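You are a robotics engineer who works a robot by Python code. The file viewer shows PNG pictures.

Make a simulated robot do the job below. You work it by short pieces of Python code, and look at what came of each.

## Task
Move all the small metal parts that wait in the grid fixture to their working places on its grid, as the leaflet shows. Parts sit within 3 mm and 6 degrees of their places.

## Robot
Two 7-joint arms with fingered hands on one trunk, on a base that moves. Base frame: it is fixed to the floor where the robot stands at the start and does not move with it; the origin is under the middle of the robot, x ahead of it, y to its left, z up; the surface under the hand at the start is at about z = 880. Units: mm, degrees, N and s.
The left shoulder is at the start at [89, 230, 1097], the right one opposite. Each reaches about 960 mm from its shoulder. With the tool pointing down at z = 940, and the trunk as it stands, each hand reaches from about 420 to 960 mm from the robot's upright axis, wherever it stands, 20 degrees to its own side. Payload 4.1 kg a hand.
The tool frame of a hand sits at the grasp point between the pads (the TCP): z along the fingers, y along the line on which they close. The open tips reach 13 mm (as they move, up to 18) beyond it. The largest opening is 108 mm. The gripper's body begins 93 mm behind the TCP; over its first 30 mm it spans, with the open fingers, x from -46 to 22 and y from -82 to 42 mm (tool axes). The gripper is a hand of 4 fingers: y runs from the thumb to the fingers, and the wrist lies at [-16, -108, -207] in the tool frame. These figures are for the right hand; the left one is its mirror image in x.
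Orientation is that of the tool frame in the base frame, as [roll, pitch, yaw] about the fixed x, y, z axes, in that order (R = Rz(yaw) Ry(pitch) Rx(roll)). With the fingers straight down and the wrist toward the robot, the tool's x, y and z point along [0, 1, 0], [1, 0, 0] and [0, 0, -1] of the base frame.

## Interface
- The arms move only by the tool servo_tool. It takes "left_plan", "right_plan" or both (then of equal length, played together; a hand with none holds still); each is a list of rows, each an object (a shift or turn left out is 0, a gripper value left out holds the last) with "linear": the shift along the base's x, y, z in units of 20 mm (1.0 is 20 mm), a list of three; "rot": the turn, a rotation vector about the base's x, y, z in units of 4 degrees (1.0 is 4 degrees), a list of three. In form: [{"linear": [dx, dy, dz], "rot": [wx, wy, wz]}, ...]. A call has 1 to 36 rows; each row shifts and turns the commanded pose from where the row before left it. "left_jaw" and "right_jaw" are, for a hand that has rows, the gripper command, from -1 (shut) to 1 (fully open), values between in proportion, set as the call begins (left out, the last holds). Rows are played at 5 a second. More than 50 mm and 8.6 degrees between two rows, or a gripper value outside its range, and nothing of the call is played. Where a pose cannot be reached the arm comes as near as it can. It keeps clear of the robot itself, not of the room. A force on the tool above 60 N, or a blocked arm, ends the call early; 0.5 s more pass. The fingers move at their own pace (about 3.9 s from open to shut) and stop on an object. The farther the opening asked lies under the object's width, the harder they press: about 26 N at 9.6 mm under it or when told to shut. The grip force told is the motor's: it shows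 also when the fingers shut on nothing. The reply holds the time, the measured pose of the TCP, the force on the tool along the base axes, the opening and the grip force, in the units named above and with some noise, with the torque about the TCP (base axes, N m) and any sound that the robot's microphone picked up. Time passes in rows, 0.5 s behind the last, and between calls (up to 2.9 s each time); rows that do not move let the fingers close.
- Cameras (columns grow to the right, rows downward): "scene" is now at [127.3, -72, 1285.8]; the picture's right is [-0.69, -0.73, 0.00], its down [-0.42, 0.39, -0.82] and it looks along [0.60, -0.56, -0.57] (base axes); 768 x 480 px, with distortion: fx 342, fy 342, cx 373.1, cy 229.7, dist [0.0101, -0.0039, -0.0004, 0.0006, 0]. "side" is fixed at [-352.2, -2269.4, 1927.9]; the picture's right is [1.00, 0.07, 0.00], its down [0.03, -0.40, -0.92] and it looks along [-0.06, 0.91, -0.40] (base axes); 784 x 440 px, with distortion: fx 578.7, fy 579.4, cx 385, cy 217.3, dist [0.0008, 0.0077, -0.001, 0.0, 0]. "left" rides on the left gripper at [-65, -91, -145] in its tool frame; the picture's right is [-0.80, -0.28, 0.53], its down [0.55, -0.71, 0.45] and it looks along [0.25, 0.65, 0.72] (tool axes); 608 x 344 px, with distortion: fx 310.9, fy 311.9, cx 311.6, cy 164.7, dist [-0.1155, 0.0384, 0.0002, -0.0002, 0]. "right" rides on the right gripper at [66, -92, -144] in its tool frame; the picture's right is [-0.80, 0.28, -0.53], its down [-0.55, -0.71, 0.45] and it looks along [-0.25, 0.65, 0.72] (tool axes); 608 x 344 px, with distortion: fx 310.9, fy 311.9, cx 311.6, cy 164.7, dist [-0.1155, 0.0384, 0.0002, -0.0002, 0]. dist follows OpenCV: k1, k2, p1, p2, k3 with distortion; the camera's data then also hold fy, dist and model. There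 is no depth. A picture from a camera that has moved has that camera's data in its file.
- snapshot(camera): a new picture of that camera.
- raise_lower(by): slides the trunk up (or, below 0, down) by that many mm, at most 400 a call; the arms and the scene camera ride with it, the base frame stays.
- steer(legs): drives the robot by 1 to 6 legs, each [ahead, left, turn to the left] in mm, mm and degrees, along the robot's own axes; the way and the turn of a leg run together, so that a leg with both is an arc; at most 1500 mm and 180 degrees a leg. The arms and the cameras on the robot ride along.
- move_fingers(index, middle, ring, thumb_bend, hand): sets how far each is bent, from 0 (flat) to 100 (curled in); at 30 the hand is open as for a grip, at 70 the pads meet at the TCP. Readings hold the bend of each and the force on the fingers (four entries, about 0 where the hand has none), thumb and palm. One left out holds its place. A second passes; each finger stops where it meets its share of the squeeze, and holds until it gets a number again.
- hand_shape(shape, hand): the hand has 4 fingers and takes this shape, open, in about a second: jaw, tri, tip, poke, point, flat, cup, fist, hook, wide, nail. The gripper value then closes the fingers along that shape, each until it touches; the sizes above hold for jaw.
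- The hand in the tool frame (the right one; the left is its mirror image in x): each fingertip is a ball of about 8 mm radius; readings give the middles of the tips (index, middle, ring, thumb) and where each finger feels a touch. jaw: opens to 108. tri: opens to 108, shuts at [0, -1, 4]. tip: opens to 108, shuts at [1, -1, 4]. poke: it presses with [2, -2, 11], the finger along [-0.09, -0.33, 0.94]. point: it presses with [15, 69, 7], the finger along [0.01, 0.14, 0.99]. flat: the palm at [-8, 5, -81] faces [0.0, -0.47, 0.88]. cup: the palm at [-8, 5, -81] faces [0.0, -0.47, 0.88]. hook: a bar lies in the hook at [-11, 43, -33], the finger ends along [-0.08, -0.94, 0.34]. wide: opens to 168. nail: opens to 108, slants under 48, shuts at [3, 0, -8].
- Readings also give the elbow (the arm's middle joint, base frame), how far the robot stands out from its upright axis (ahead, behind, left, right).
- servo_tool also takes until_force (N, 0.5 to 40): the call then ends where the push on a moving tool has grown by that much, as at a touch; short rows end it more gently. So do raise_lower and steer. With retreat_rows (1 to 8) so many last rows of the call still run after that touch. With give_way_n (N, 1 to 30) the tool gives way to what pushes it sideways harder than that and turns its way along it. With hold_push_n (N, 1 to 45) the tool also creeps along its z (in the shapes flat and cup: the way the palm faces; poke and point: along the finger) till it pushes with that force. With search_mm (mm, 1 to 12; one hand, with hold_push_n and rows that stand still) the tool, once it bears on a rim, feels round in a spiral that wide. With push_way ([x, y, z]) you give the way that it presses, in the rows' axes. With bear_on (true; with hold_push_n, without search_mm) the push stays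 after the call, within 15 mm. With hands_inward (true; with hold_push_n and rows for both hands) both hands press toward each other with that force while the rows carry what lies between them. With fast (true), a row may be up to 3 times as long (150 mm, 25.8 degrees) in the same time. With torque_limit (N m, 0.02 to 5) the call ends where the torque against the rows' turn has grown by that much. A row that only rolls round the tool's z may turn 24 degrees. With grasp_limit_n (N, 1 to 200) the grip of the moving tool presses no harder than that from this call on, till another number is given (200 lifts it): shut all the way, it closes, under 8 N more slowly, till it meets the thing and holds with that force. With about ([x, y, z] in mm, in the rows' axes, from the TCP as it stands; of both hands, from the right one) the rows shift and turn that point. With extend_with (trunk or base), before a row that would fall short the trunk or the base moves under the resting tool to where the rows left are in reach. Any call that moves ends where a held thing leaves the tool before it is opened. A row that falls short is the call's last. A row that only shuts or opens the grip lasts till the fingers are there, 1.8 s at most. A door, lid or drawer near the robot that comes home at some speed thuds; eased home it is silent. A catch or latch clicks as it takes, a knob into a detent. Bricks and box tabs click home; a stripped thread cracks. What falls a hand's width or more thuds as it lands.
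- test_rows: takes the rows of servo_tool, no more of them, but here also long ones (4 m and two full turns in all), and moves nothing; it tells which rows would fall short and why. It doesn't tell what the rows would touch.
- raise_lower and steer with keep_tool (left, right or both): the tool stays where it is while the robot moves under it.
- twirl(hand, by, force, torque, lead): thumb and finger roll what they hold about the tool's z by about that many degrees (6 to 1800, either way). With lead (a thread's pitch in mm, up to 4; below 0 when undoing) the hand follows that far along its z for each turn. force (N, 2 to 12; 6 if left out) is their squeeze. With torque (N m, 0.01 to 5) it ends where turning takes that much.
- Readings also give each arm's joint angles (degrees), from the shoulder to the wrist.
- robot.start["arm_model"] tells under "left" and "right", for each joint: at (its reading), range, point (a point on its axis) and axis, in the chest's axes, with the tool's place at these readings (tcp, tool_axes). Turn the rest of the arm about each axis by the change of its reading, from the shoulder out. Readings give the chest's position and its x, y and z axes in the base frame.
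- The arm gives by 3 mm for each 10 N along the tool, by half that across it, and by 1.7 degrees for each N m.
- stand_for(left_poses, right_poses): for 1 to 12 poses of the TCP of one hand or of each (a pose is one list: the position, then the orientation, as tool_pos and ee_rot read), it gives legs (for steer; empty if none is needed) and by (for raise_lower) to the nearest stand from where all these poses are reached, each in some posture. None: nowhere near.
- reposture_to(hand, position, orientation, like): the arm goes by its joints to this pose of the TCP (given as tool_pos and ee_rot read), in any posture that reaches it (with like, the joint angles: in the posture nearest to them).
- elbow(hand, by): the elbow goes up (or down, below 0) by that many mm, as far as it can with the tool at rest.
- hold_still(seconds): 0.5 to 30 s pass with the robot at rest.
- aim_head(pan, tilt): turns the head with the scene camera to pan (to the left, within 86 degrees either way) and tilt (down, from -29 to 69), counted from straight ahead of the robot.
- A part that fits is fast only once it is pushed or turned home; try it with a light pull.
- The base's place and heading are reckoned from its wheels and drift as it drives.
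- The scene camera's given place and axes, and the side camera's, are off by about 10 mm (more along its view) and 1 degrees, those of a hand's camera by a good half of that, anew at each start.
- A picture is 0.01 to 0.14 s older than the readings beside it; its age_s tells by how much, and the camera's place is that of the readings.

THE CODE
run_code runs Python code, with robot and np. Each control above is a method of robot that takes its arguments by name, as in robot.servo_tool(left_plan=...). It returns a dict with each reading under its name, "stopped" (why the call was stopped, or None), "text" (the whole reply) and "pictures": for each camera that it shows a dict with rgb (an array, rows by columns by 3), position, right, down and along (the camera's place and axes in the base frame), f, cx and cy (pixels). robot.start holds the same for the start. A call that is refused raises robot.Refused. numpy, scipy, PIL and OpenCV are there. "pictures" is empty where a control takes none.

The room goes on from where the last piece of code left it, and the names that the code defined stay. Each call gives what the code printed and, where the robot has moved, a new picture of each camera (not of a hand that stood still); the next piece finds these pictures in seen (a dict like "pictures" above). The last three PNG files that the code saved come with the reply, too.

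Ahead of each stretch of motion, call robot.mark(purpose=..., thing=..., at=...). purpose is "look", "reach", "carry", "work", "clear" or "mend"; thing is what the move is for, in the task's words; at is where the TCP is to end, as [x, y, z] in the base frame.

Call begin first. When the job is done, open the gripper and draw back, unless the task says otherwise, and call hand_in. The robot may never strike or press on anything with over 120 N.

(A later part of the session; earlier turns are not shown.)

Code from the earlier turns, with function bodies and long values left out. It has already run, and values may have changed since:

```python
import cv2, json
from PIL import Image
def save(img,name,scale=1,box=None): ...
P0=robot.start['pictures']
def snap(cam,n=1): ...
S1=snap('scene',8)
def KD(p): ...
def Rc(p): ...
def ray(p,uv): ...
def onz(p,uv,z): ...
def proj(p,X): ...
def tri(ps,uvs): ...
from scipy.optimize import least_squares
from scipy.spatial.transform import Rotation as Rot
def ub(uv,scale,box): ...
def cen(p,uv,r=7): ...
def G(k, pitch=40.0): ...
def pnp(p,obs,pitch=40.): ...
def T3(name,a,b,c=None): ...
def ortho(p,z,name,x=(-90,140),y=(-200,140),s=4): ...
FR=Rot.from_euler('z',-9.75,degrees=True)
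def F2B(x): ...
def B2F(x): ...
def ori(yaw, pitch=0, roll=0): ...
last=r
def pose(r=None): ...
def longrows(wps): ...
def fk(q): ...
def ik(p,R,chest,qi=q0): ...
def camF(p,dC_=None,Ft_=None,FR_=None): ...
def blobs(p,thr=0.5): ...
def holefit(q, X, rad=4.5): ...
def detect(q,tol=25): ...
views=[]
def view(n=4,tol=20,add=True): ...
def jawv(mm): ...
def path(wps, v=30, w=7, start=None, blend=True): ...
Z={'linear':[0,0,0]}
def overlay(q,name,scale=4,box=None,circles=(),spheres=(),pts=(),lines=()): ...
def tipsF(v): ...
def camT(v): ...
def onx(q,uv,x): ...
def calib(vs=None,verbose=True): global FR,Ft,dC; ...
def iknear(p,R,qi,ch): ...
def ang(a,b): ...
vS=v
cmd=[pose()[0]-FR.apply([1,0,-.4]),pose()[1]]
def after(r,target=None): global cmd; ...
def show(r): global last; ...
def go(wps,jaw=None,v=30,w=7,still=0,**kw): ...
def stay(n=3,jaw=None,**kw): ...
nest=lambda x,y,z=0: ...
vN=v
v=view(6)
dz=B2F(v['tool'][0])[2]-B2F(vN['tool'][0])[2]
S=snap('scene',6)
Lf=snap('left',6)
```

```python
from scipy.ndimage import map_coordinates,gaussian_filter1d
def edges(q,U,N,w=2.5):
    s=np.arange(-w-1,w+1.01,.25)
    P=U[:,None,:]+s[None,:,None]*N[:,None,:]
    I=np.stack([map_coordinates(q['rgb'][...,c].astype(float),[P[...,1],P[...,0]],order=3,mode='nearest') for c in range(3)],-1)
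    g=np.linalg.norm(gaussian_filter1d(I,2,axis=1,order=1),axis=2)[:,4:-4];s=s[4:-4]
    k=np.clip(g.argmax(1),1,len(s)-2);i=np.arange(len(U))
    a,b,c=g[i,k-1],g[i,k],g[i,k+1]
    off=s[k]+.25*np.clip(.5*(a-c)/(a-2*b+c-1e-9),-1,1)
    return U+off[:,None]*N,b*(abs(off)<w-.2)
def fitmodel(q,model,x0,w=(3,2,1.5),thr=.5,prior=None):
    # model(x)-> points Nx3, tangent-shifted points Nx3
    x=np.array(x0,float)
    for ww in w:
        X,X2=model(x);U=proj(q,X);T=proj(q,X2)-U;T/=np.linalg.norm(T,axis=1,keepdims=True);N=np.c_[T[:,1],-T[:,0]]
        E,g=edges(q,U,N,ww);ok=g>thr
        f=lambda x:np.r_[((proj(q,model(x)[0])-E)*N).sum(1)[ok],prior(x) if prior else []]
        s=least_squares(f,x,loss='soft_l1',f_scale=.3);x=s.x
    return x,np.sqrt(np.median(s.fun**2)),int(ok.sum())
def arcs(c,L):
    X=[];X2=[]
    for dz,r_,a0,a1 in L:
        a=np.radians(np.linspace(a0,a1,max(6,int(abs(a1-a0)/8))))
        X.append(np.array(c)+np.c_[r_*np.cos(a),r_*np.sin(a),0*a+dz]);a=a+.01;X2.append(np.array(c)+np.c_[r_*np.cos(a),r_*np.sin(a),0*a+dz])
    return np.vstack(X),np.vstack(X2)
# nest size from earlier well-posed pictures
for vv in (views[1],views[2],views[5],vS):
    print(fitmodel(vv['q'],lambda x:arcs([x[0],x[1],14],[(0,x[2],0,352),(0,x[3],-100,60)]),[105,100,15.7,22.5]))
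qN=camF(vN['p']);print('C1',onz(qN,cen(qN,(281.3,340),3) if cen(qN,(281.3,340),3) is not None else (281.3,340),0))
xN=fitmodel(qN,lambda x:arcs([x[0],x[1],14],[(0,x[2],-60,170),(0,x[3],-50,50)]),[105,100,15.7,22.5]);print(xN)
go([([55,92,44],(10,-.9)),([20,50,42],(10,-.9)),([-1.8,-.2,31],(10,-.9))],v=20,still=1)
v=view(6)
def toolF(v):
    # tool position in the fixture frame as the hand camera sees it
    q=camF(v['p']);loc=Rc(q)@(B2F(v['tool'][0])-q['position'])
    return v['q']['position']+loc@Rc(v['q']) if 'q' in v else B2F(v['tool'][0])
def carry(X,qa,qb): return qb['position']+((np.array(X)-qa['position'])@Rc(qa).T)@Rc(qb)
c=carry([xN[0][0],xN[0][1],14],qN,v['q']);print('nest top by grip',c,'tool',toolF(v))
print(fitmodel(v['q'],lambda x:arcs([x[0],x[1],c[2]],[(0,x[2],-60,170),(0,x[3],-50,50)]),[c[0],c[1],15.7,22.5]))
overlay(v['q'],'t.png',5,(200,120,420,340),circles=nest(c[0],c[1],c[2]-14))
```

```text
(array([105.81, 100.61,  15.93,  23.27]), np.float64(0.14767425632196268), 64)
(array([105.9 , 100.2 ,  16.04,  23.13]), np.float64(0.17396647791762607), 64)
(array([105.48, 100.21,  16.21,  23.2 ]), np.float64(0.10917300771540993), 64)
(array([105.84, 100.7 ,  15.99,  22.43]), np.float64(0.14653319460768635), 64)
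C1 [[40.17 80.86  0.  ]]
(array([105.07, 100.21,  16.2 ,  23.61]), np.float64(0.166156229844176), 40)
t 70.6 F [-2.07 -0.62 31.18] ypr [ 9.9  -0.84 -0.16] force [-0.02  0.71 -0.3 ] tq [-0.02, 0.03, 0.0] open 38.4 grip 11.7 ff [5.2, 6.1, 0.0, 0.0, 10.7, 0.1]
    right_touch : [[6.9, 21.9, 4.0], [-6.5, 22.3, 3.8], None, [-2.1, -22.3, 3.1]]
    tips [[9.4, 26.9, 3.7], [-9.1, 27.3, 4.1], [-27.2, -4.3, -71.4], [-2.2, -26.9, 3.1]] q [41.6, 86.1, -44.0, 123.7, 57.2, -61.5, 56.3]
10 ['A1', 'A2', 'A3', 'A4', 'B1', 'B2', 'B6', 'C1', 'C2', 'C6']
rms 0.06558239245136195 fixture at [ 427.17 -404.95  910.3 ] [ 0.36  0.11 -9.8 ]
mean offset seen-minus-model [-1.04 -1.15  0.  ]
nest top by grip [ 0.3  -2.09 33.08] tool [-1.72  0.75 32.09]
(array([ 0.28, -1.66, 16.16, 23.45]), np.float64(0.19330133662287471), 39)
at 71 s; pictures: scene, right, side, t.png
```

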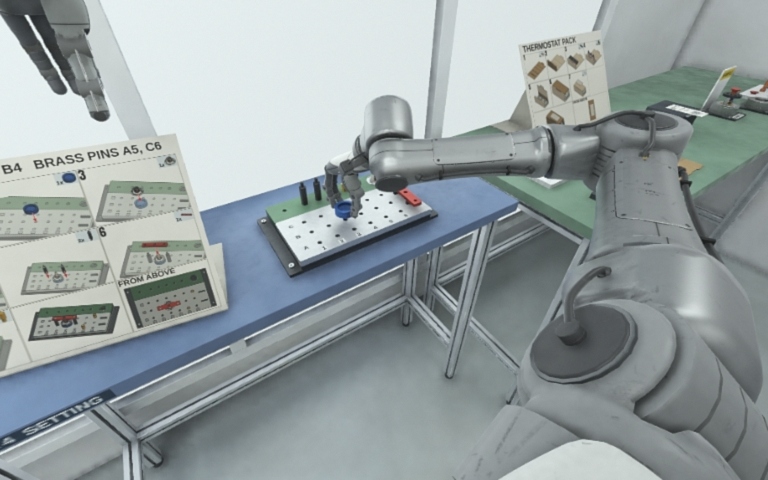

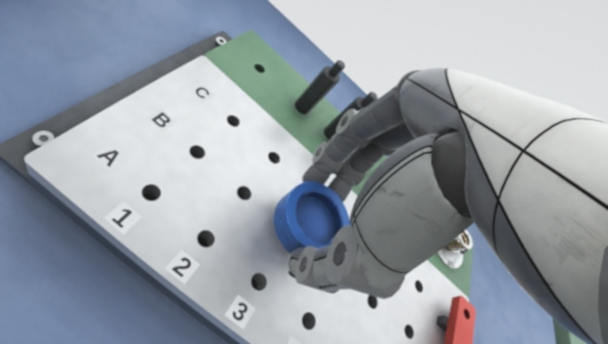

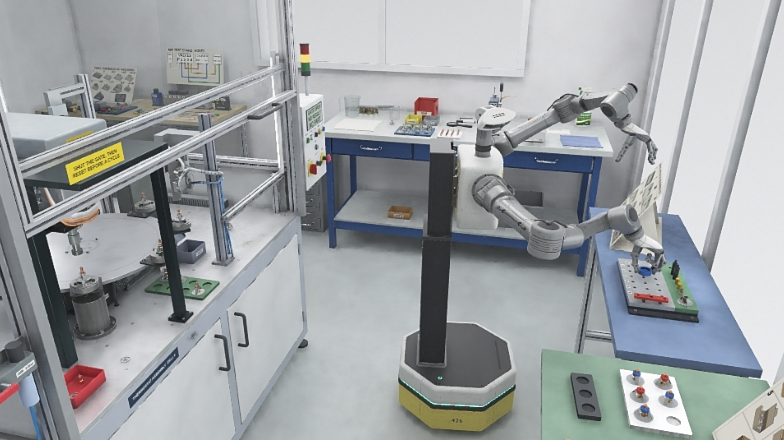

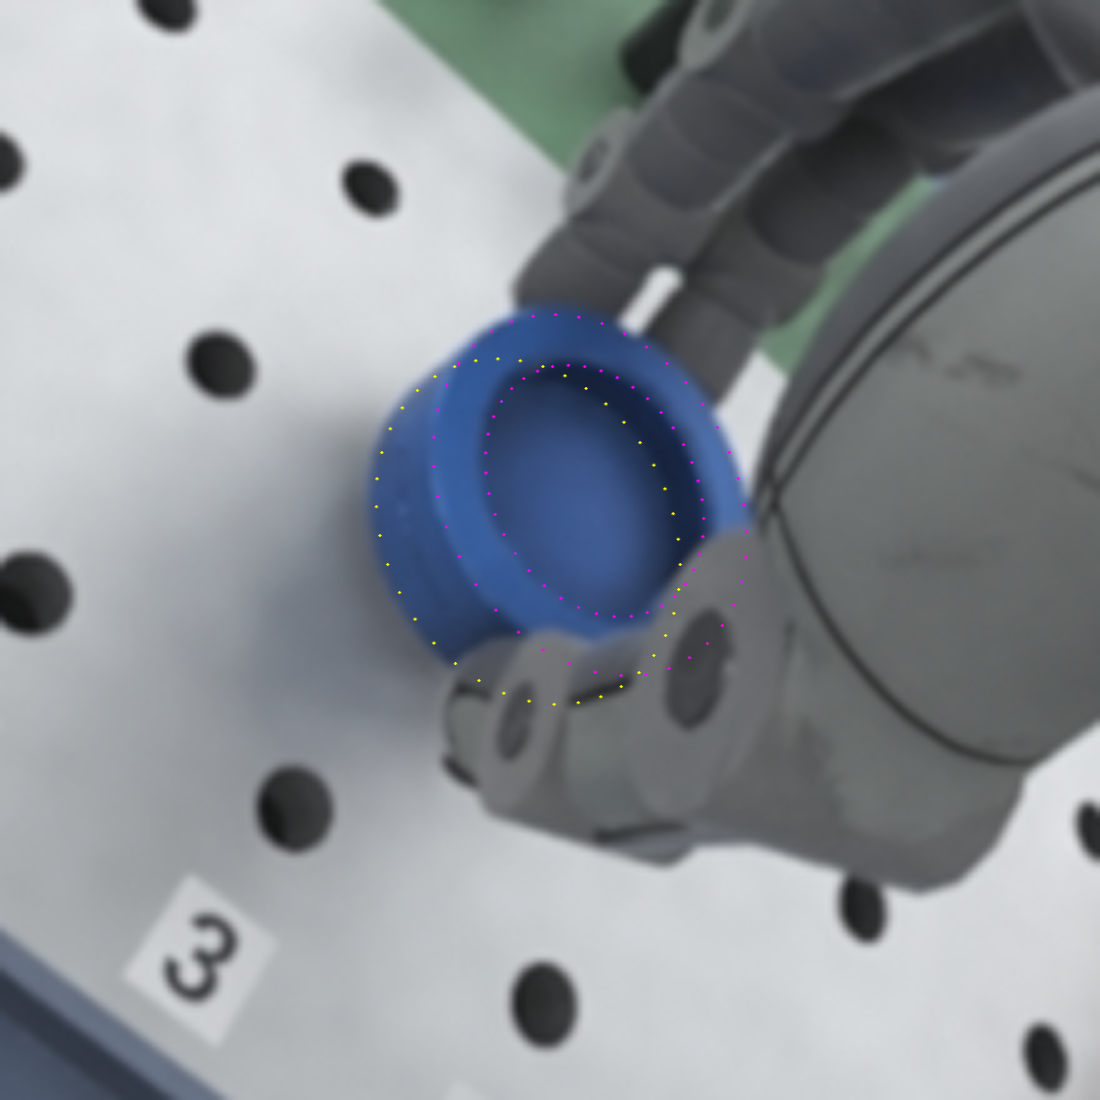

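```python
for vv in views:
    p,R=vv['tool'];print(R.inv().apply(vv['p']['position']-p),R.inv().apply(vv['p']['along'])*100)
for i in range(3):
    r=robot.snapshot(camera='right');p=r['pictures']['right'];print(p['position'],p['age_s'],r['taken'])
v2=view(6,add=False);print(v2['q']['position'],v['q']['position'])
```

```text
[  66.49  -91.67 -144.92] [-25.04  64.87  71.85]
[  66.56  -91.22 -142.6 ] [-25.03  65.13  71.64]
[  66.03  -92.39 -142.89] [-24.81  65.04  71.79]
[  65.98  -92.47 -143.01] [-24.77  65.02  71.83]
[  64.72  -91.14 -144.49] [-24.69  64.97  71.9 ]
[  66.16  -90.58 -144.41] [-24.93  64.9   71.88]
[  65.68  -90.27 -144.57] [-25.02  64.96  71.8 ]
[  64.95  -90.43 -143.02] [-24.94  64.97  71.8 ]
[  65.41  -90.73 -143.75] [-24.92  65.23  71.59]
[  66.56  -90.53 -144.28] [-25.02  64.99  71.76]
[  65.61  -92.04 -145.15] [-25.01  64.91  71.84]
[  65.13  -92.56 -144.75] [-24.96  65.08  71.71]
[  66.87  -90.45 -142.71] [-24.82  65.03  71.79]
[  63.94  -91.81 -144.34] [-24.88  65.03  71.78]
[  65.66  -90.78 -144.85] [-25.06  64.96  71.78]
[  66.4   -90.39 -143.13] [-24.95  64.94  71.82]
[  65.77  -91.22 -144.36] [-24.94  64.94  71.83]
[  64.49  -88.98 -144.57] [-25.02  64.8   71.93]
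[  66.11  -90.89 -143.08] [-25.09  64.85  71.87]
[  65.97  -91.39 -143.12] [-24.85  64.99  71.83]
[  65.07  -91.15 -143.18] [-24.79  64.94  71.9 ]
[  63.07  -90.94 -143.77] [-24.77  64.83  71.99]
[ 325.6 -340.5 1086. ] 0.032 
[ 325.6 -340.5 1086. ] 0.032 
[ 325.6 -340.5 1086. ] 0.032 
10 ['A1', 'A2', 'A3', 'A4', 'B1', 'B2', 'B6', 'C1', 'C2', 'C6']
rms 0.06555450228414386 fixture at [ 427.17 -404.95  910.3 ] [ 0.36  0.11 -9.8 ]
mean offset seen-minus-model [-1.04 -1.15  0.  ]
[-111.41   47.32  175.19] [-111.41   47.32  175.19]
at 71 s; pictures: none, as the robot has not moved
```

```python
def settle(s=1.5): return show(robot.hold_still(seconds=s))
settle(1.5)
v=view(6)
p,R=v['tool'];print(R.inv().apply(v['p']['position']-p),v['p']['position'],v['q']['position'])
c=carry([xN[0][0],xN[0][1],14],qN,v['q']);print('nest top by grip',c,'tool',toolF(v))
```

```text
t 72.1 F [-2.09 -0.52 31.08] ypr [ 9.9  -0.74 -0.16] force [ 0.11 -0.18 -0.4 ] tq [0.0, -0.01, -0.03] open 38.4 grip 12.2 ff [5.1, 6.0, 0.0, 0.1, 10.8, 0.0]
    right_touch : [[7.0, 22.8, 3.8], [-7.6, 21.9, 4.0], None, [-2.4, -21.9, 2.9]]
    tips [[9.4, 26.9, 3.7], [-9.1, 27.3, 4.1], [-27.2, -4.3, -71.4], [-2.2, -26.9, 3.1]] q [41.6, 86.1, -44.0, 123.7, 57.2, -61.6, 56.3]
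10 ['A1', 'A2', 'A3', 'A4', 'B1', 'B2', 'B6', 'C1', 'C2', 'C6']
rms 0.0698665991477468 fixture at [ 427.18 -404.97  910.22] [ 0.34  0.1  -9.8 ]
mean offset seen-minus-model [-1.08 -1.16 -0.  ]
[  63.07  -91.19 -143.61] [ 325.6 -340.4 1085.9] [-111.39   47.38  175.21]
nest top by grip [ 0.24 -1.99 33.03] tool [-1.73  0.86 32.06]
at 72 s; pictures: scene, side
```

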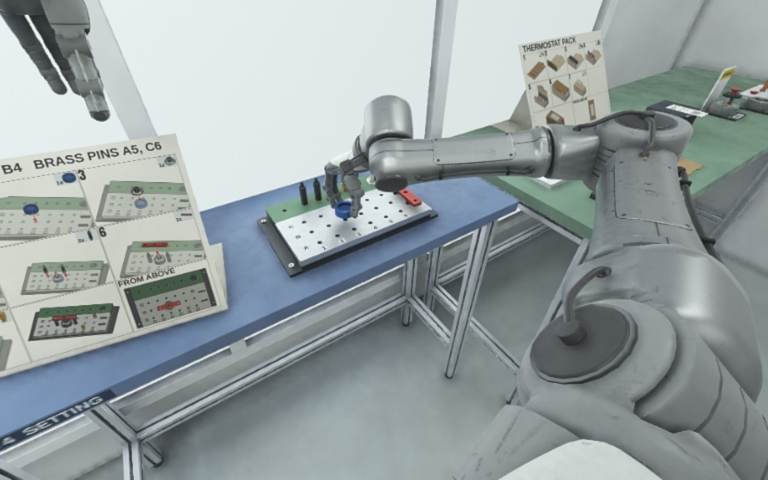

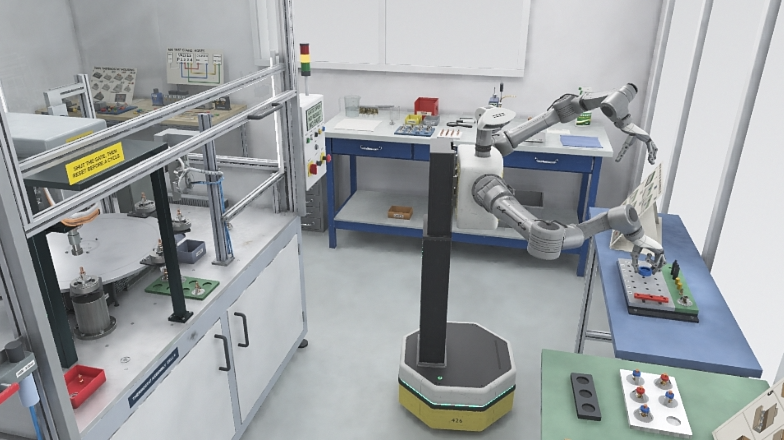

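```python
calib(verbose=False)
def meanCT():
    global CTp,CTR
    P=[];Rs=[]
    for v in views:
        q=camT(v);P.append(q['position']);Rs.append(Rc(q).T)
    CTp=np.mean(P,0);CTR=Rot.from_matrix(Rs).mean()
meanCT();print(CTp)
def toolV(q):
    R=Rot.from_matrix(Rc(q).T)*CTR.inv();return q['position']-R.apply(CTp),R
def ypr(R): return (R*Rot.from_euler('xyz',[180,0,90],degrees=True).inv()).as_euler('ZYX',degrees=True)
for vv in views:
    if 'q' in vv:
        a,R=toolV(vv['q']);print(a,ypr(R),'reading-vision',B2F(vv['tool'][0])-a,'picture-vision',toolV(camF(vv['p']))[0]-a)
# nest: height and radii from views with known axis
for vv in (views[1],views[2],views[5],views[9],vS):
    print(fitmodel(vv['q'],lambda x:arcs([105,100,x[0]],[(0,x[1],0,352),(0,x[2],-100,60),(-x[0],x[3],130,250)]),[14,16,23,23]))
def nestfit(q,c):
    return fitmodel(q,lambda x:arcs(x,[(0,16,-60,170),(0,23,-50,50),(-15,23,80,160)]),c)
print('free fit',nestfit(v['q'],c))
print('at pick',nestfit(camF(vN['p']),[105,100,15]))
```

```text
dC [-0.17  0.2  -0.3  -2.13  3.31 -5.7 ] Ft [ 420.82 -403.69  912.74] FR [-0.05 -0.06 -9.77] sd [0.49 0.46 1.01]
[  66.77  -97.74 -145.33]
[-185.59 -175.13  291.39] [9.51 0.12 0.14] reading-vision [ 0.39 -0.74 -0.88] picture-vision [-0.57  0.03  0.09]
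[-33.42 -58.13 148.41] [13.12 -0.18  0.06] reading-vision [ 0.37 -0.28  0.55] picture-vision [ 0.34  0.63 -0.42]
[43.36  2.14 43.88] [14.16  0.33 -0.02] reading-vision [ 0.77 -0.17  0.14] picture-vision [-0.48  0.23 -0.76]
[43.73  2.29 43.81] [14.15  0.36 -0.08] reading-vision [ 0.78 -0.16  0.11] picture-vision [-0.62  0.27 -0.76]
[41.9   2.89 22.3 ] [14.21 -0.02  0.35] reading-vision [ 0.2  -0.44 -0.28] picture-vision [ 0.25 -0.76  0.18]
[ 37.17  -1.32 131.91] [14.33  0.29  0.24] reading-vision [-0.55 -0.33  0.52] picture-vision [-0.37  0.43  0.98]
[44.09  1.76 14.71] [14.12 -0.22  0.13] reading-vision [-0.61 -0.28 -0.09] picture-vision [ 0.12 -0.03  0.68]
[42.13  2.33 13.28] [14.91 -1.7  -0.03] reading-vision [-0.81  0.5   0.04] picture-vision [ 0.05  0.07 -0.68]
[41.74  2.11 12.47] [14.89  0.66 -0.16] reading-vision [-0.07  0.48  0.66] picture-vision [0.74 0.7  0.82]
[28.75 -8.23 29.45] [17.94  0.04  0.42] reading-vision [-0.38 -0.32  0.08] picture-vision [-0.08  0.71  0.62]
[ 15.49 -67.43  31.25] [46.76 -0.47 -0.04] reading-vision [ 0.34  0.31 -0.46] picture-vision [-0.37 -0.51  0.83]
[ 21.22 -44.56  30.09] [27.56 -0.13  0.15] reading-vision [ 0.56  0.68 -0.69] picture-vision [-0.33 -0.3   0.4 ]
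[ 20.7  -45.04  -0.31] [27.08 -0.37 -0.24] reading-vision [ 0.38 -0.25  0.51] picture-vision [ 0.36  1.5  -0.62]
[ 20.05 -45.25  -0.63] [27.17 -2.57  0.08] reading-vision [ 0.57  0.79 -0.47] picture-vision [ 0.72 -0.79  0.07]
[ 18.3  -63.89  17.42] [36.08 -2.82 -0.28] reading-vision [ 0.51 -0.57 -0.93] picture-vision [ 0.67 -0.45  0.13]
[   1.54 -159.53   14.65] [85.66 -2.26 -0.01] reading-vision [ 0.25 -0.52  0.38] picture-vision [-0.43  0.27 -0.22]
[  -0.41 -160.63    7.93] [85.64 -2.23  0.08] reading-vision [ 0.43  0.19 -0.79] picture-vision [ 0.22  0.04 -0.26]
[ 24.03 -99.23  96.61] [39.84 -0.2   0.12] reading-vision [-1.13 -0.33  0.35] picture-vision [ 0.87 -0.03  0.86]
[-1.29 -1.47 31.58] [ 9.9  -0.93 -0.08] reading-vision [-0.53  0.91 -0.41] picture-vision [-0.27 -1.19 -0.79]
[-1.35 -1.37 31.52] [ 9.9  -0.9  -0.07] reading-vision [-0.49  0.91 -0.46] picture-vision [-0.27 -1.2  -0.86]
(array([15.04, 15.86, 23.06, 22.38]), np.float64(0.13140304837445926), 79)
(array([14.89, 15.95, 23.07, 22.68]), np.float64(0.16308313580864023), 79)
(array([14.74, 16.16, 23.11, 22.76]), np.float64(0.09999007760734603), 79)
(array([14.87, 15.9 , 23.15, 22.57]), np.float64(0.13793198043973606), 79)
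(array([14.84, 15.92, 22.46, 22.55]), np.float64(0.11984275536718281), 79)
free fit (array([ 0.56, -1.69, 32.9 ]), np.float64(0.27497764410898845), 49)
at pick (array([104.74, 100.66,  15.05]), np.float64(0.2388137816619145), 50)
at 72 s; pictures: none, as the robot has not moved
```

```python
def rel(ds,v=3,still=0,jaw=None,**kw):
    # relative waypoints in fixture axes, from the commanded pose
    W=[];p=cmd[0].copy()
    for d in ds: p=p+FR.apply(d);W.append((p,cmd[1]))
    rows=path(W,v,7,start=cmd)+[Z]*still
    if jaw is not None: kw['right_jaw']=jawv(jaw)
    r=show(robot.servo_tool(right_plan=rows,**kw));after(r,None if 'hold_push_n' in kw or 'give_way_n' in kw else W[-1]);return r
hidden={'B3'}
rel([[-.3,1.7,-3],[0,0,-17]],v=2,until_force=4)
v=view(6);print(toolV(v['q'])[0]);c=carry([104.74,100.66,15.05],camF(vN['p']),v['q']);print(c,nestfit(v['q'],c))
```

```text
t 75.3 F [-2.36  0.69 11.87] ypr [ 9.87 -0.85 -0.15] force [ 1.48 -0.96 -0.3 ] tq [0.0, 0.0, -0.01] open 39.4 grip 12.0 ff [5.7, 6.5, 0.1, 0.0, 10.9, 0.0]
    right_touch : [[7.6, 21.6, 4.2], [-8.1, 21.6, 3.4], None, [-2.2, -22.3, 3.1]]
    stopped in row 12 (right hand) : the force on the tool changed by as much as was asked; the commanded pose now lies on the row's line, as far along as the tool got
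    tips [[9.4, 26.9, 3.7], [-10.1, 27.3, 4.0], [-27.2, -4.3, -71.4], [-2.2, -26.9, 3.1]] q [39.8, 84.8, -44.6, 123.5, 54.2, -60.7, 57.3]
9 ['A1', 'A2', 'A4', 'B1', 'B2', 'B6', 'C1', 'C2', 'C6']
rms 0.06759841181280762 fixture at [ 426.64 -403.76  911.46] [ 0.3   0.12 -9.79]
mean offset seen-minus-model [-0.86 -0.09  0.  ]
[-1.53  0.81 12.74]
[-0.4   0.51 15.14] (array([-0.08,  0.24, 15.22]), np.float64(0.29328986839516935), 48)
at 75 s; pictures: scene, right, side
```

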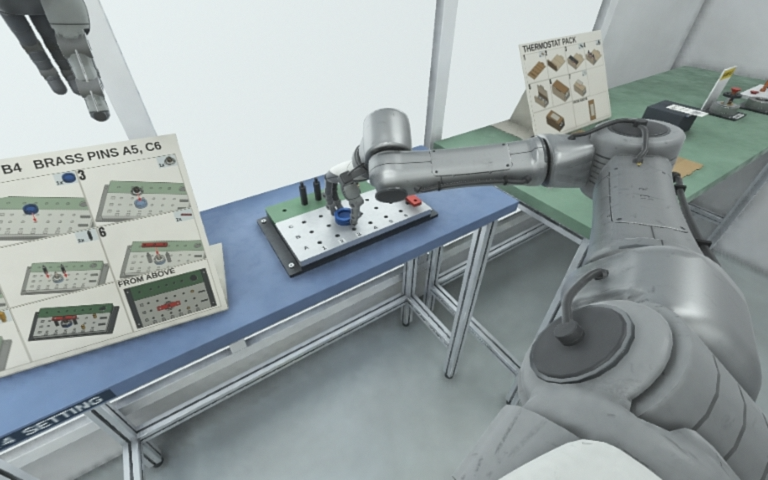

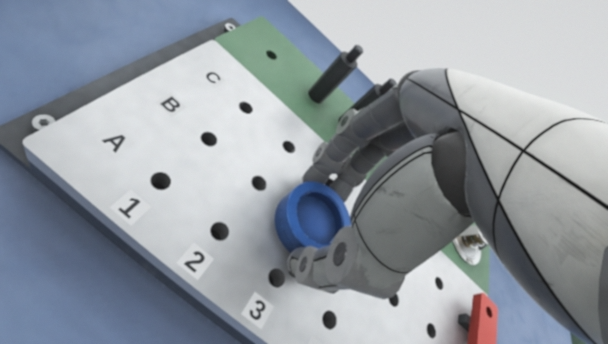

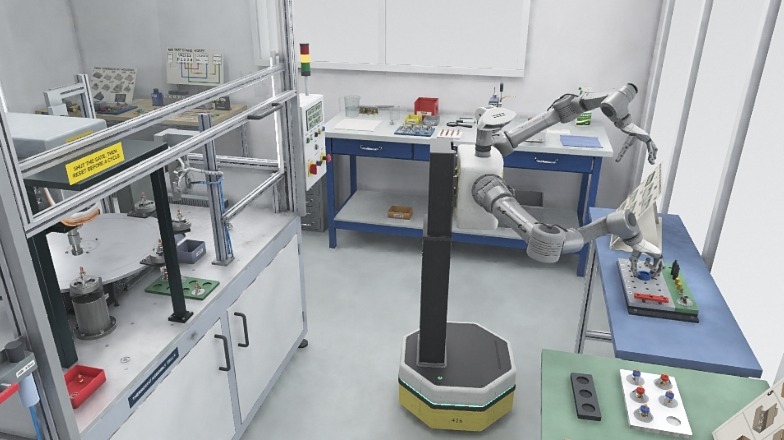

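```python
robot.mark(purpose="clear",thing="blue nest",at=F2B([-1,0,45]).tolist())
stay(2,jaw=56)
robot.mark(purpose="reach",thing="steel body",at=F2B([105,-145,18]).tolist())
go([([-1.5,0,38],(10,-.9)),([40,-100,55],5),([88,-150,52],0)],v=28,still=1)
v=view(8);vB=v
q=v.get('q',camF(v['p']))
u=proj(q,[105,-145,10])[0].astype(int);save(v['p'],'t.png',10,(u[0]-55,u[1]-55,u[0]+55,u[1]+55))
ims=[]
for vv in (views[4],views[10],views[12],views[16]):
    u=proj(vv['q'],[105,-145,10])[0].astype(int);u[1]=min(u[1],344-36)
    ims.append(overlay(vv['q'],None,8,(u[0]-36,u[1]-36,u[0]+36,u[1]+36),circles=[((105,-145,22),10),((105,-145,2),23.5)]))
Image.fromarray(np.vstack([np.hstack(ims[:2]),np.hstack(ims[2:])])).save('t2.png')
```

```text
t 77.0 F [-2.82  1.02 11.77] ypr [ 9.87 -0.75 -0.15] force [ 0.73 -0.27  0.43] tq [-0.02, 0.0, 0.01] open 55.3 grip 0.2 ff [0.0, 0.1, 0.0, 0.0, 0.0, 0.1]
    tips [[9.7, 35.4, 3.8], [-8.9, 36.2, 5.0], [-27.2, -7.8, -59.4], [-2.8, -36.0, 3.4]] q [39.8, 84.8, -44.7, 123.5, 54.2, -60.8, 57.3]
t 79.3 F [  87.22 -148.01   53.06] ypr [ 0.47 -0.14  0.15] force [0.08 0.12 0.6 ] tq [0.01, -0.02, 0.01] open 55.3 grip 0.2 ff [0.0, 0.1, 0.0, 0.0, 0.1, 0.0]
    tips [[9.7, 35.4, 3.8], [-8.9, 36.2, 5.0], [-27.2, -7.8, -59.4], [-2.8, -36.0, 3.4]] q [45.3, 85.0, -42.5, 96.6, 69.5, -58.9, 37.4]
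6 ['B4', 'B5', 'C3', 'C4', 'C5', 'C6']
rms 0.04821383792392775 fixture at [ 428.89 -404.29  912.8 ] [ 0.32 -0.43 -9.91]
mean offset seen-minus-model [1.13 0.8  0.  ]
at 79 s; pictures: scene, right, side, t.png, t2.png
```

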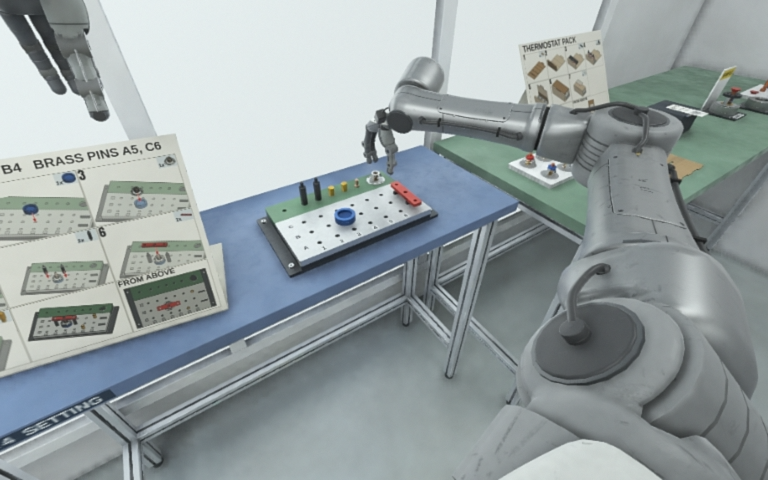

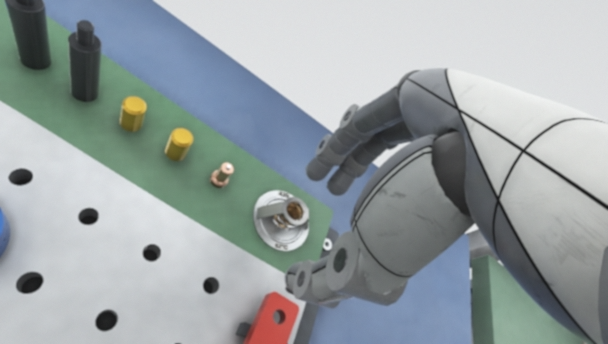

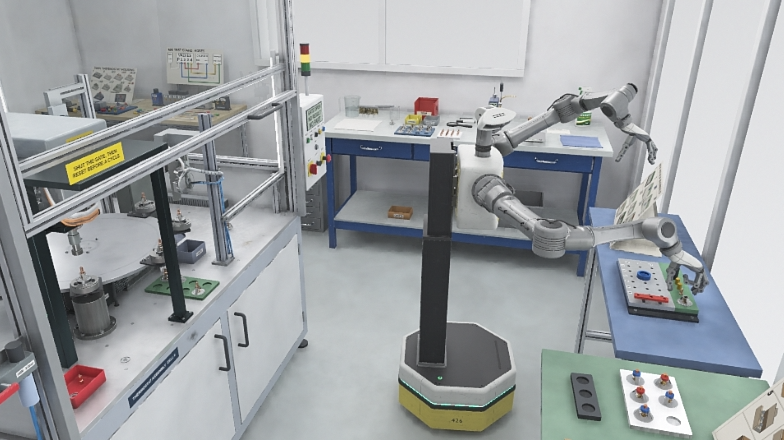

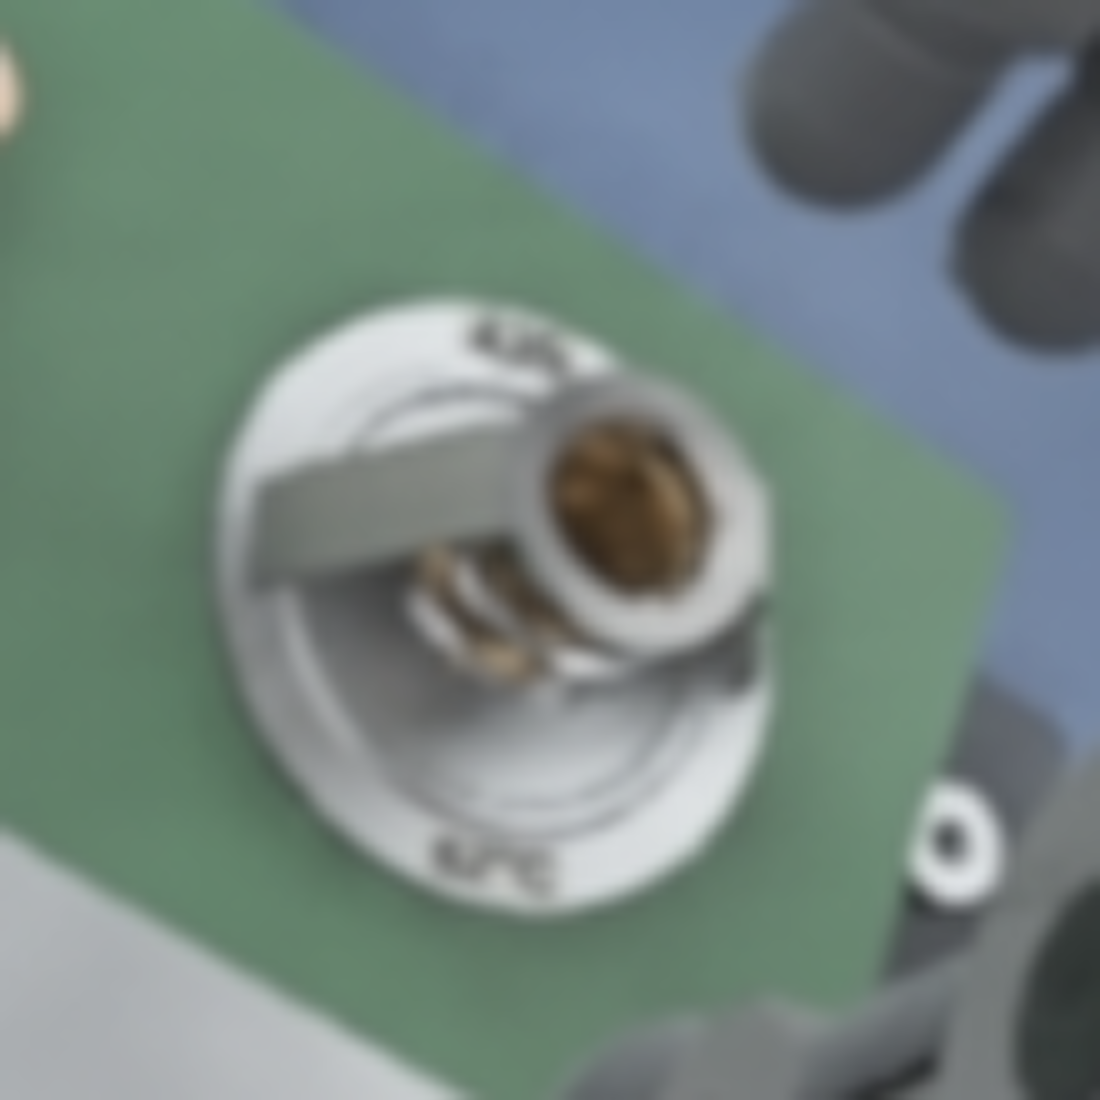

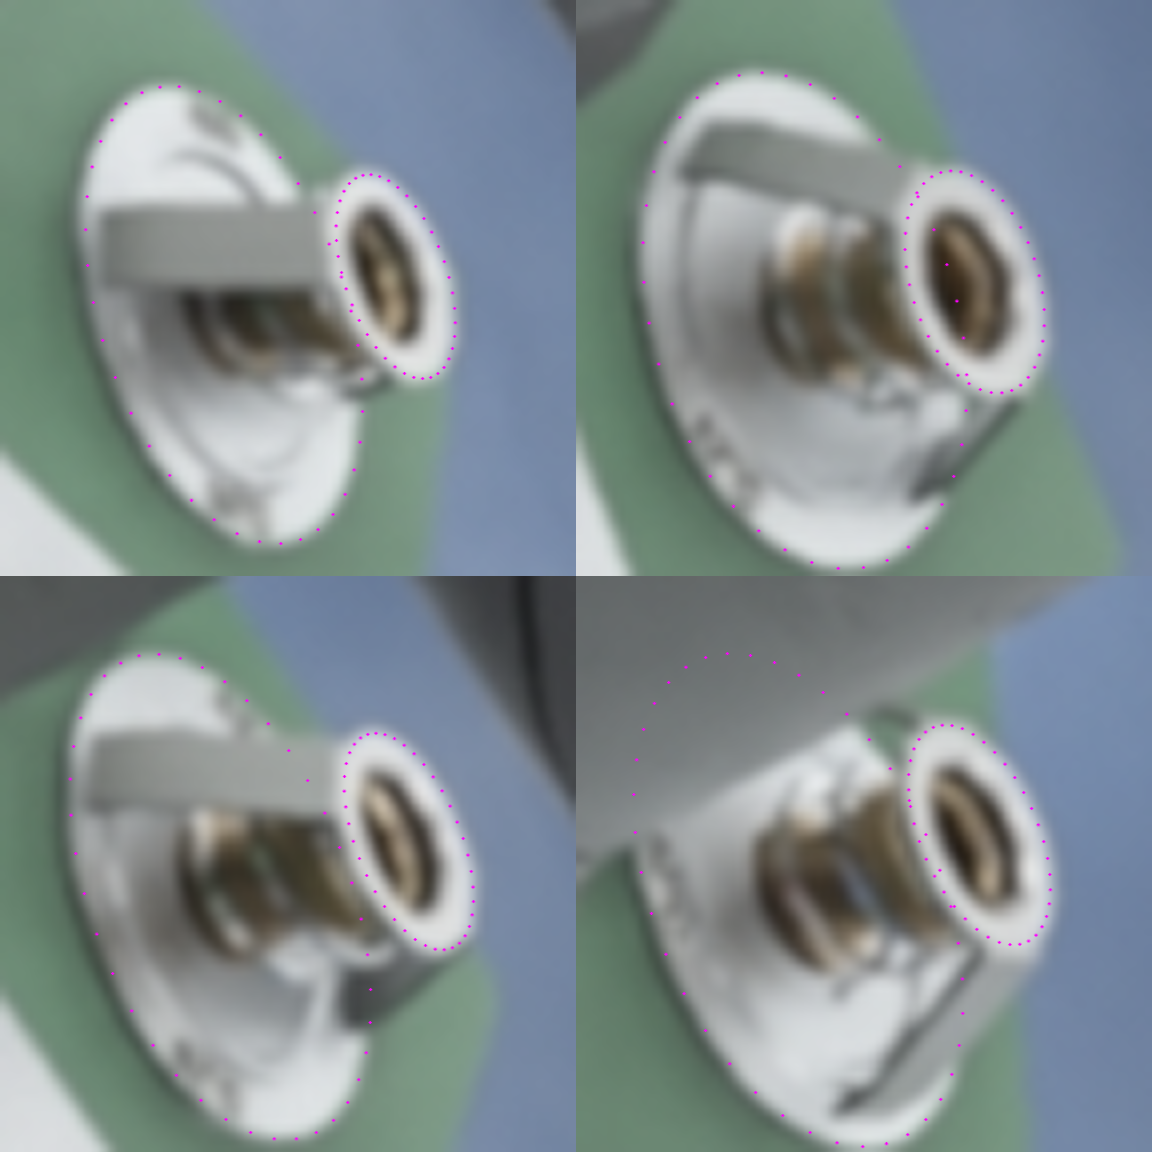

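```python
q=vB['q'];u=proj(q,[105,-145,10])[0].astype(int);bx=(u[0]-55,u[1]-55)
a=onz(q,ub([(262,485),(248,586)],10,bx),2);print(a,a.mean(0)-[105,-145,0],ang(a[0],a[1]))
Lf=snap('left',12)
save(Lf,'l.png',6,(290,160,490,344))
def crops(L,sz=22,s=14):
    ims=[cv2.resize(p['rgb'][int(y)-sz:int(y)+sz,int(x)-sz:int(x)+sz],None,fx=s,fy=s,interpolation=cv2.INTER_LANCZOS4) for p,x,y in L]
    return ims
ims=crops([(P0['scene'],147,242),(P0['scene'],171,327),(P0['scene'],186,393),(P0['scene'],189,192),(P0['scene'],24,366),(S1,197,362)],22,11)
Image.fromarray(np.vstack([np.hstack(ims[:3]),np.hstack(ims[3:])])).save('t2.png')
```

```text
[[ 101.62 -124.39    2.  ]
 [  94.13 -126.77    2.  ]] [-7.13 19.42  2.  ] -72.41092683957851
at 79 s; pictures: l.png, t2.png
```

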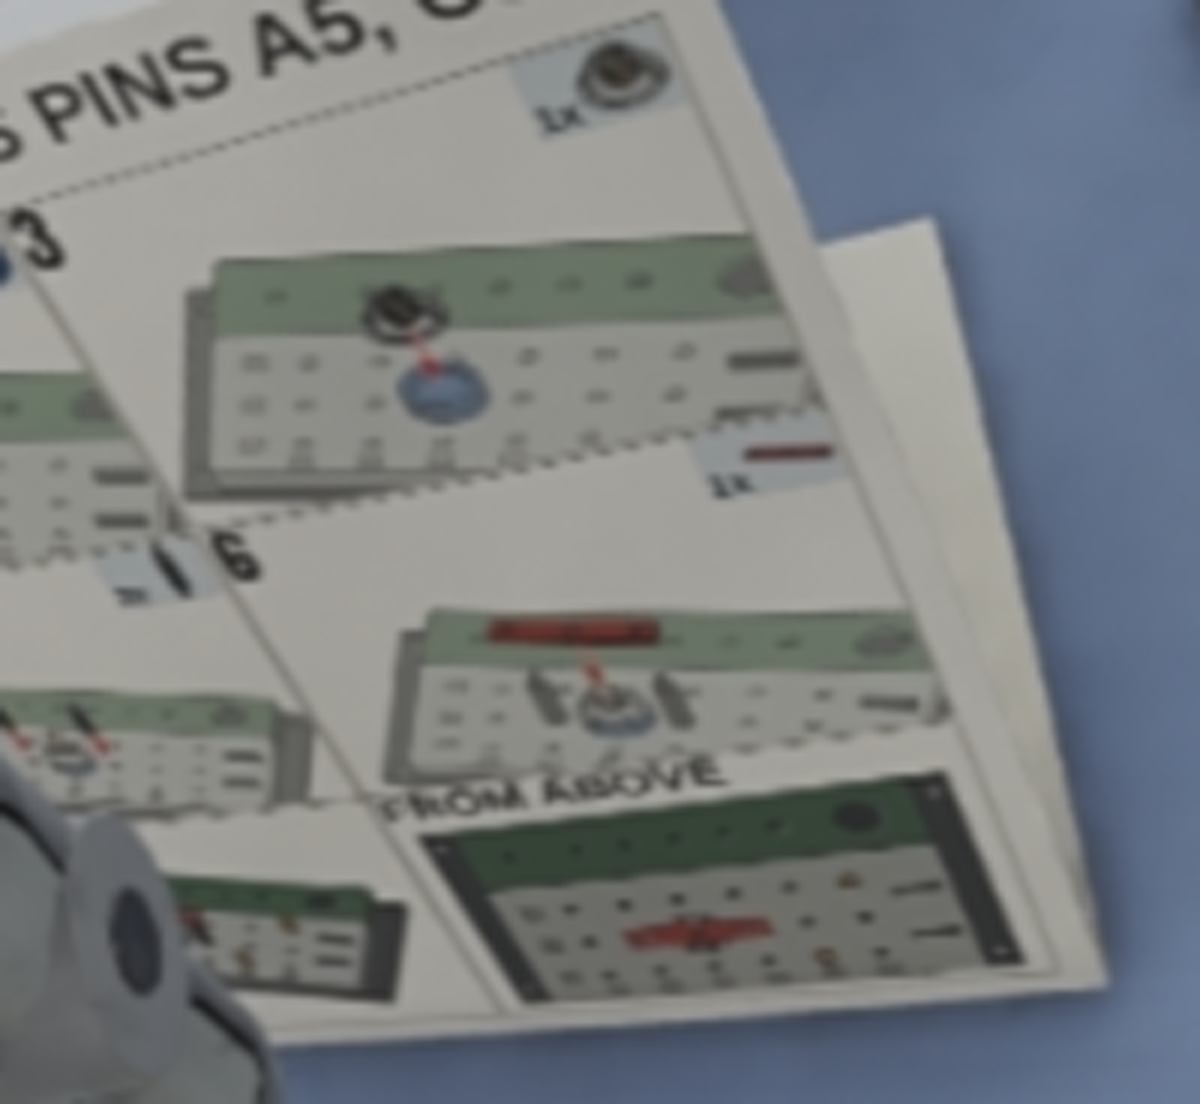

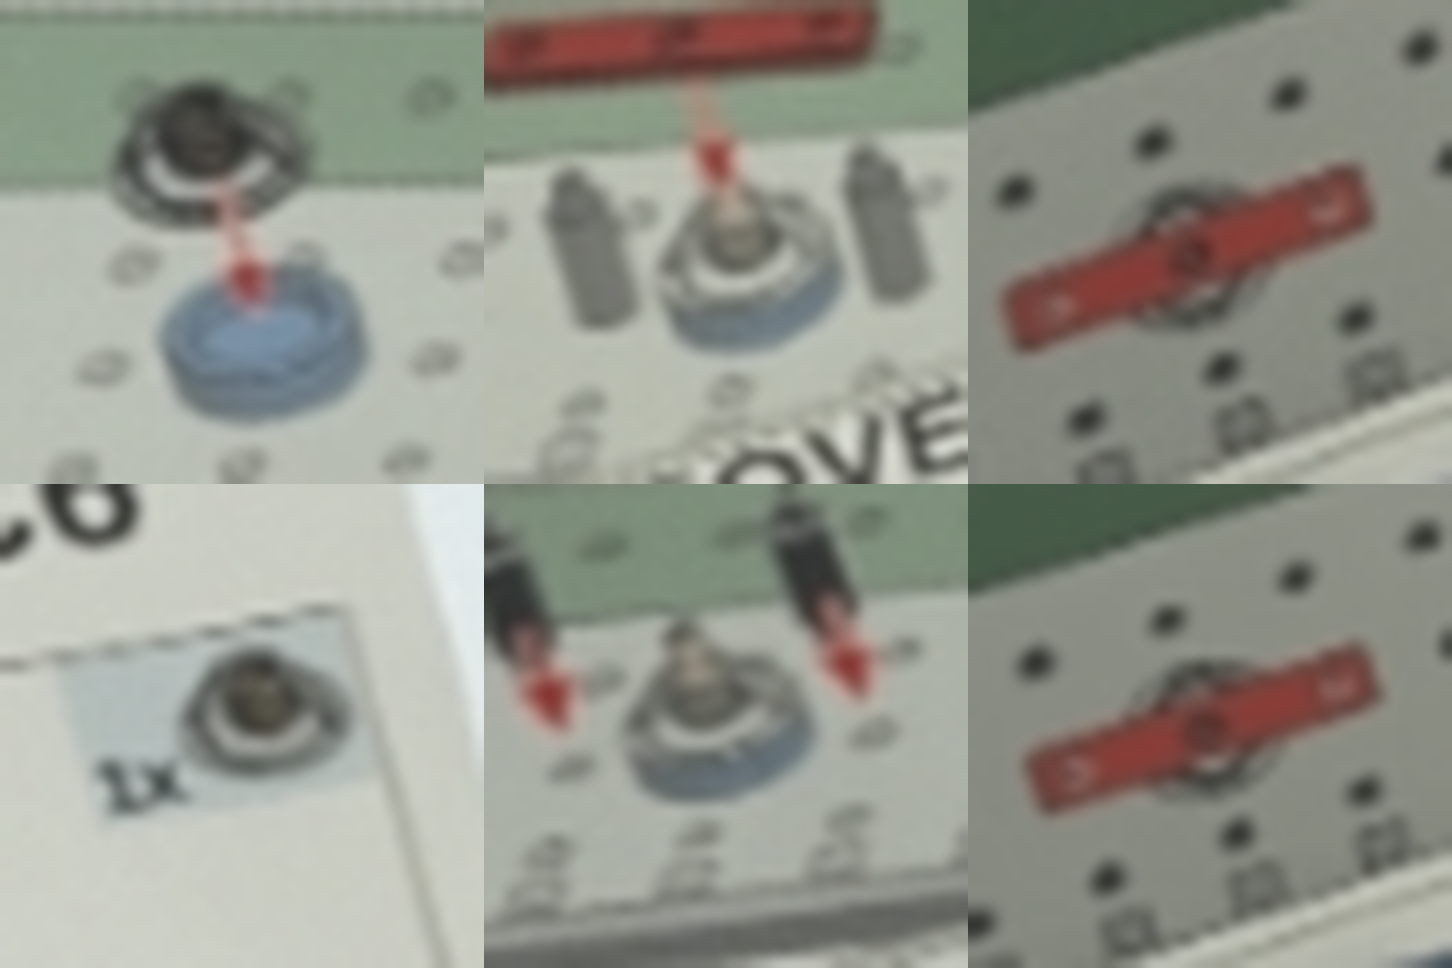

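```python
for vv,pp,off in ((views[4],[(102,214),(103,286)],(0,0)),(views[10],[(707,125),(680,180)],(576,0)),(views[12],[(92,738),(86,808)],(0,576))):
    u=proj(vv['q'],[105,-145,10])[0].astype(int);u[1]=min(u[1],344-36)
    a=onz(vv['q'],ub(np.array(pp)-off,8,(u[0]-36,u[1]-36)),2);d=a.mean(0)-[105,-145,0];print(d,np.degrees(np.arctan2(d[1],d[0]))-90)
for vv in (views[4],views[10],views[12],vB):
    print(fitmodel(vv['q'],lambda x:arcs([x[0],x[1],0],[(x[2],x[3],0,352),(x[2],x[5],0,352),(1.5,x[4],20,270)]),[105,-145,22,10,24,6.2],w=(1.5,1.5,1.2)))
def nv(y): return np.array([np.cos(np.radians(y)),np.sin(np.radians(y)),0])
c=np.array([105,-145,0])-1.2*nv(19.5)
go([(c+[0,0,42],(19.5,-1))],jaw=35,v=8,w=6,still=1)
go([(c+[0,0,18],(19.5,-1))],v=5,until_force=3)
v=view(6)
q=v.get('q',camF(v['p']));print(toolV(q)[0])
overlay(q,'t.png',6,(230,130,400,300),circles=[((105,-145,22),10),((105,-145,2),24)],spheres=[(t,7) for t in tipsF(v)[[0,1,3]]])
```

```text
[-7.55 19.38  2.  ] 21.276740882901365
[-7.28 18.75  2.  ] 21.22191298201193
[-7.63 19.45  2.  ] 21.42475737355022
(array([ 105.12, -144.99,   21.19,   10.46,   23.53,    6.43]), np.float64(0.25282893392114), 119)
(array([ 105.36, -145.09,   21.14,   10.57,   23.54,    6.44]), np.float64(0.20340105013384888), 118)
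(array([ 105.36, -145.12,   21.14,   10.44,   23.52,    6.37]), np.float64(0.22707979289776012), 119)
(array([ 105.3 , -144.91,   20.7 ,   10.43,   23.51,    6.73]), np.float64(0.20806263161211808), 115)
t 80.7 F [ 106.8  -145.13   44.04] ypr [19.57 -1.06  0.16] force [ 0.08  0.12 -0.8 ] tq [-0.02, 0.01, -0.03] open 34.6 grip 0.1 ff [0.1, 0.0, 0.0, 0.1, 0.0, 0.1]
    tips [[9.2, 25.0, 4.2], [-9.4, 24.8, 4.1], [-27.2, -7.8, -59.4], [-2.6, -25.9, 3.2]] q [47.9, 82.1, -42.0, 87.3, 85.4, -55.0, 6.8]
t 82.4 F [ 103.74 -145.74   17.74] ypr [19.57 -1.16  0.06] force [ 0.07 -1.61 -0.  ] tq [0.01, 0.01, 0.01] open 34.7 grip 0.0 ff [0.0, 0.0, 0.0, 0.0, 0.0, 0.0]
    tips [[9.2, 25.0, 4.2], [-9.4, 24.8, 4.1], [-27.2, -7.8, -59.4], [-2.6, -25.9, 3.2]] q [45.5, 81.5, -42.4, 87.6, 84.1, -52.4, 7.2]
5 ['B5', 'C3', 'C4', 'C5', 'C6']
Traceback (most recent call last):
  File "code40", line 11, in <module>
    v=view(6)
  File "code10", line 61, in view
    if len(o)>=5 and len({k[0] for k in o})>1: v['q']=pnp(p,o)
                                                      ~~~^^^^^
  File "code4", line 33, in pnp
    rv,tv=cv2.solvePnPRefineLM(X,U,K,D,rv,tv)
          ~~~~~~~~~~~~~~~~~~~~^^^^^^^^^^^^^^^
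cv2.error: OpenCV(4.12.0) /io/opencv/modules/calib3d/src/solvepnp.cpp:729: error: (-215:Assertion failed) !_rvec.empty() && !_tvec.empty() in function 'solvePnPRefine'
at 82 s; pictures: scene, right, side
```

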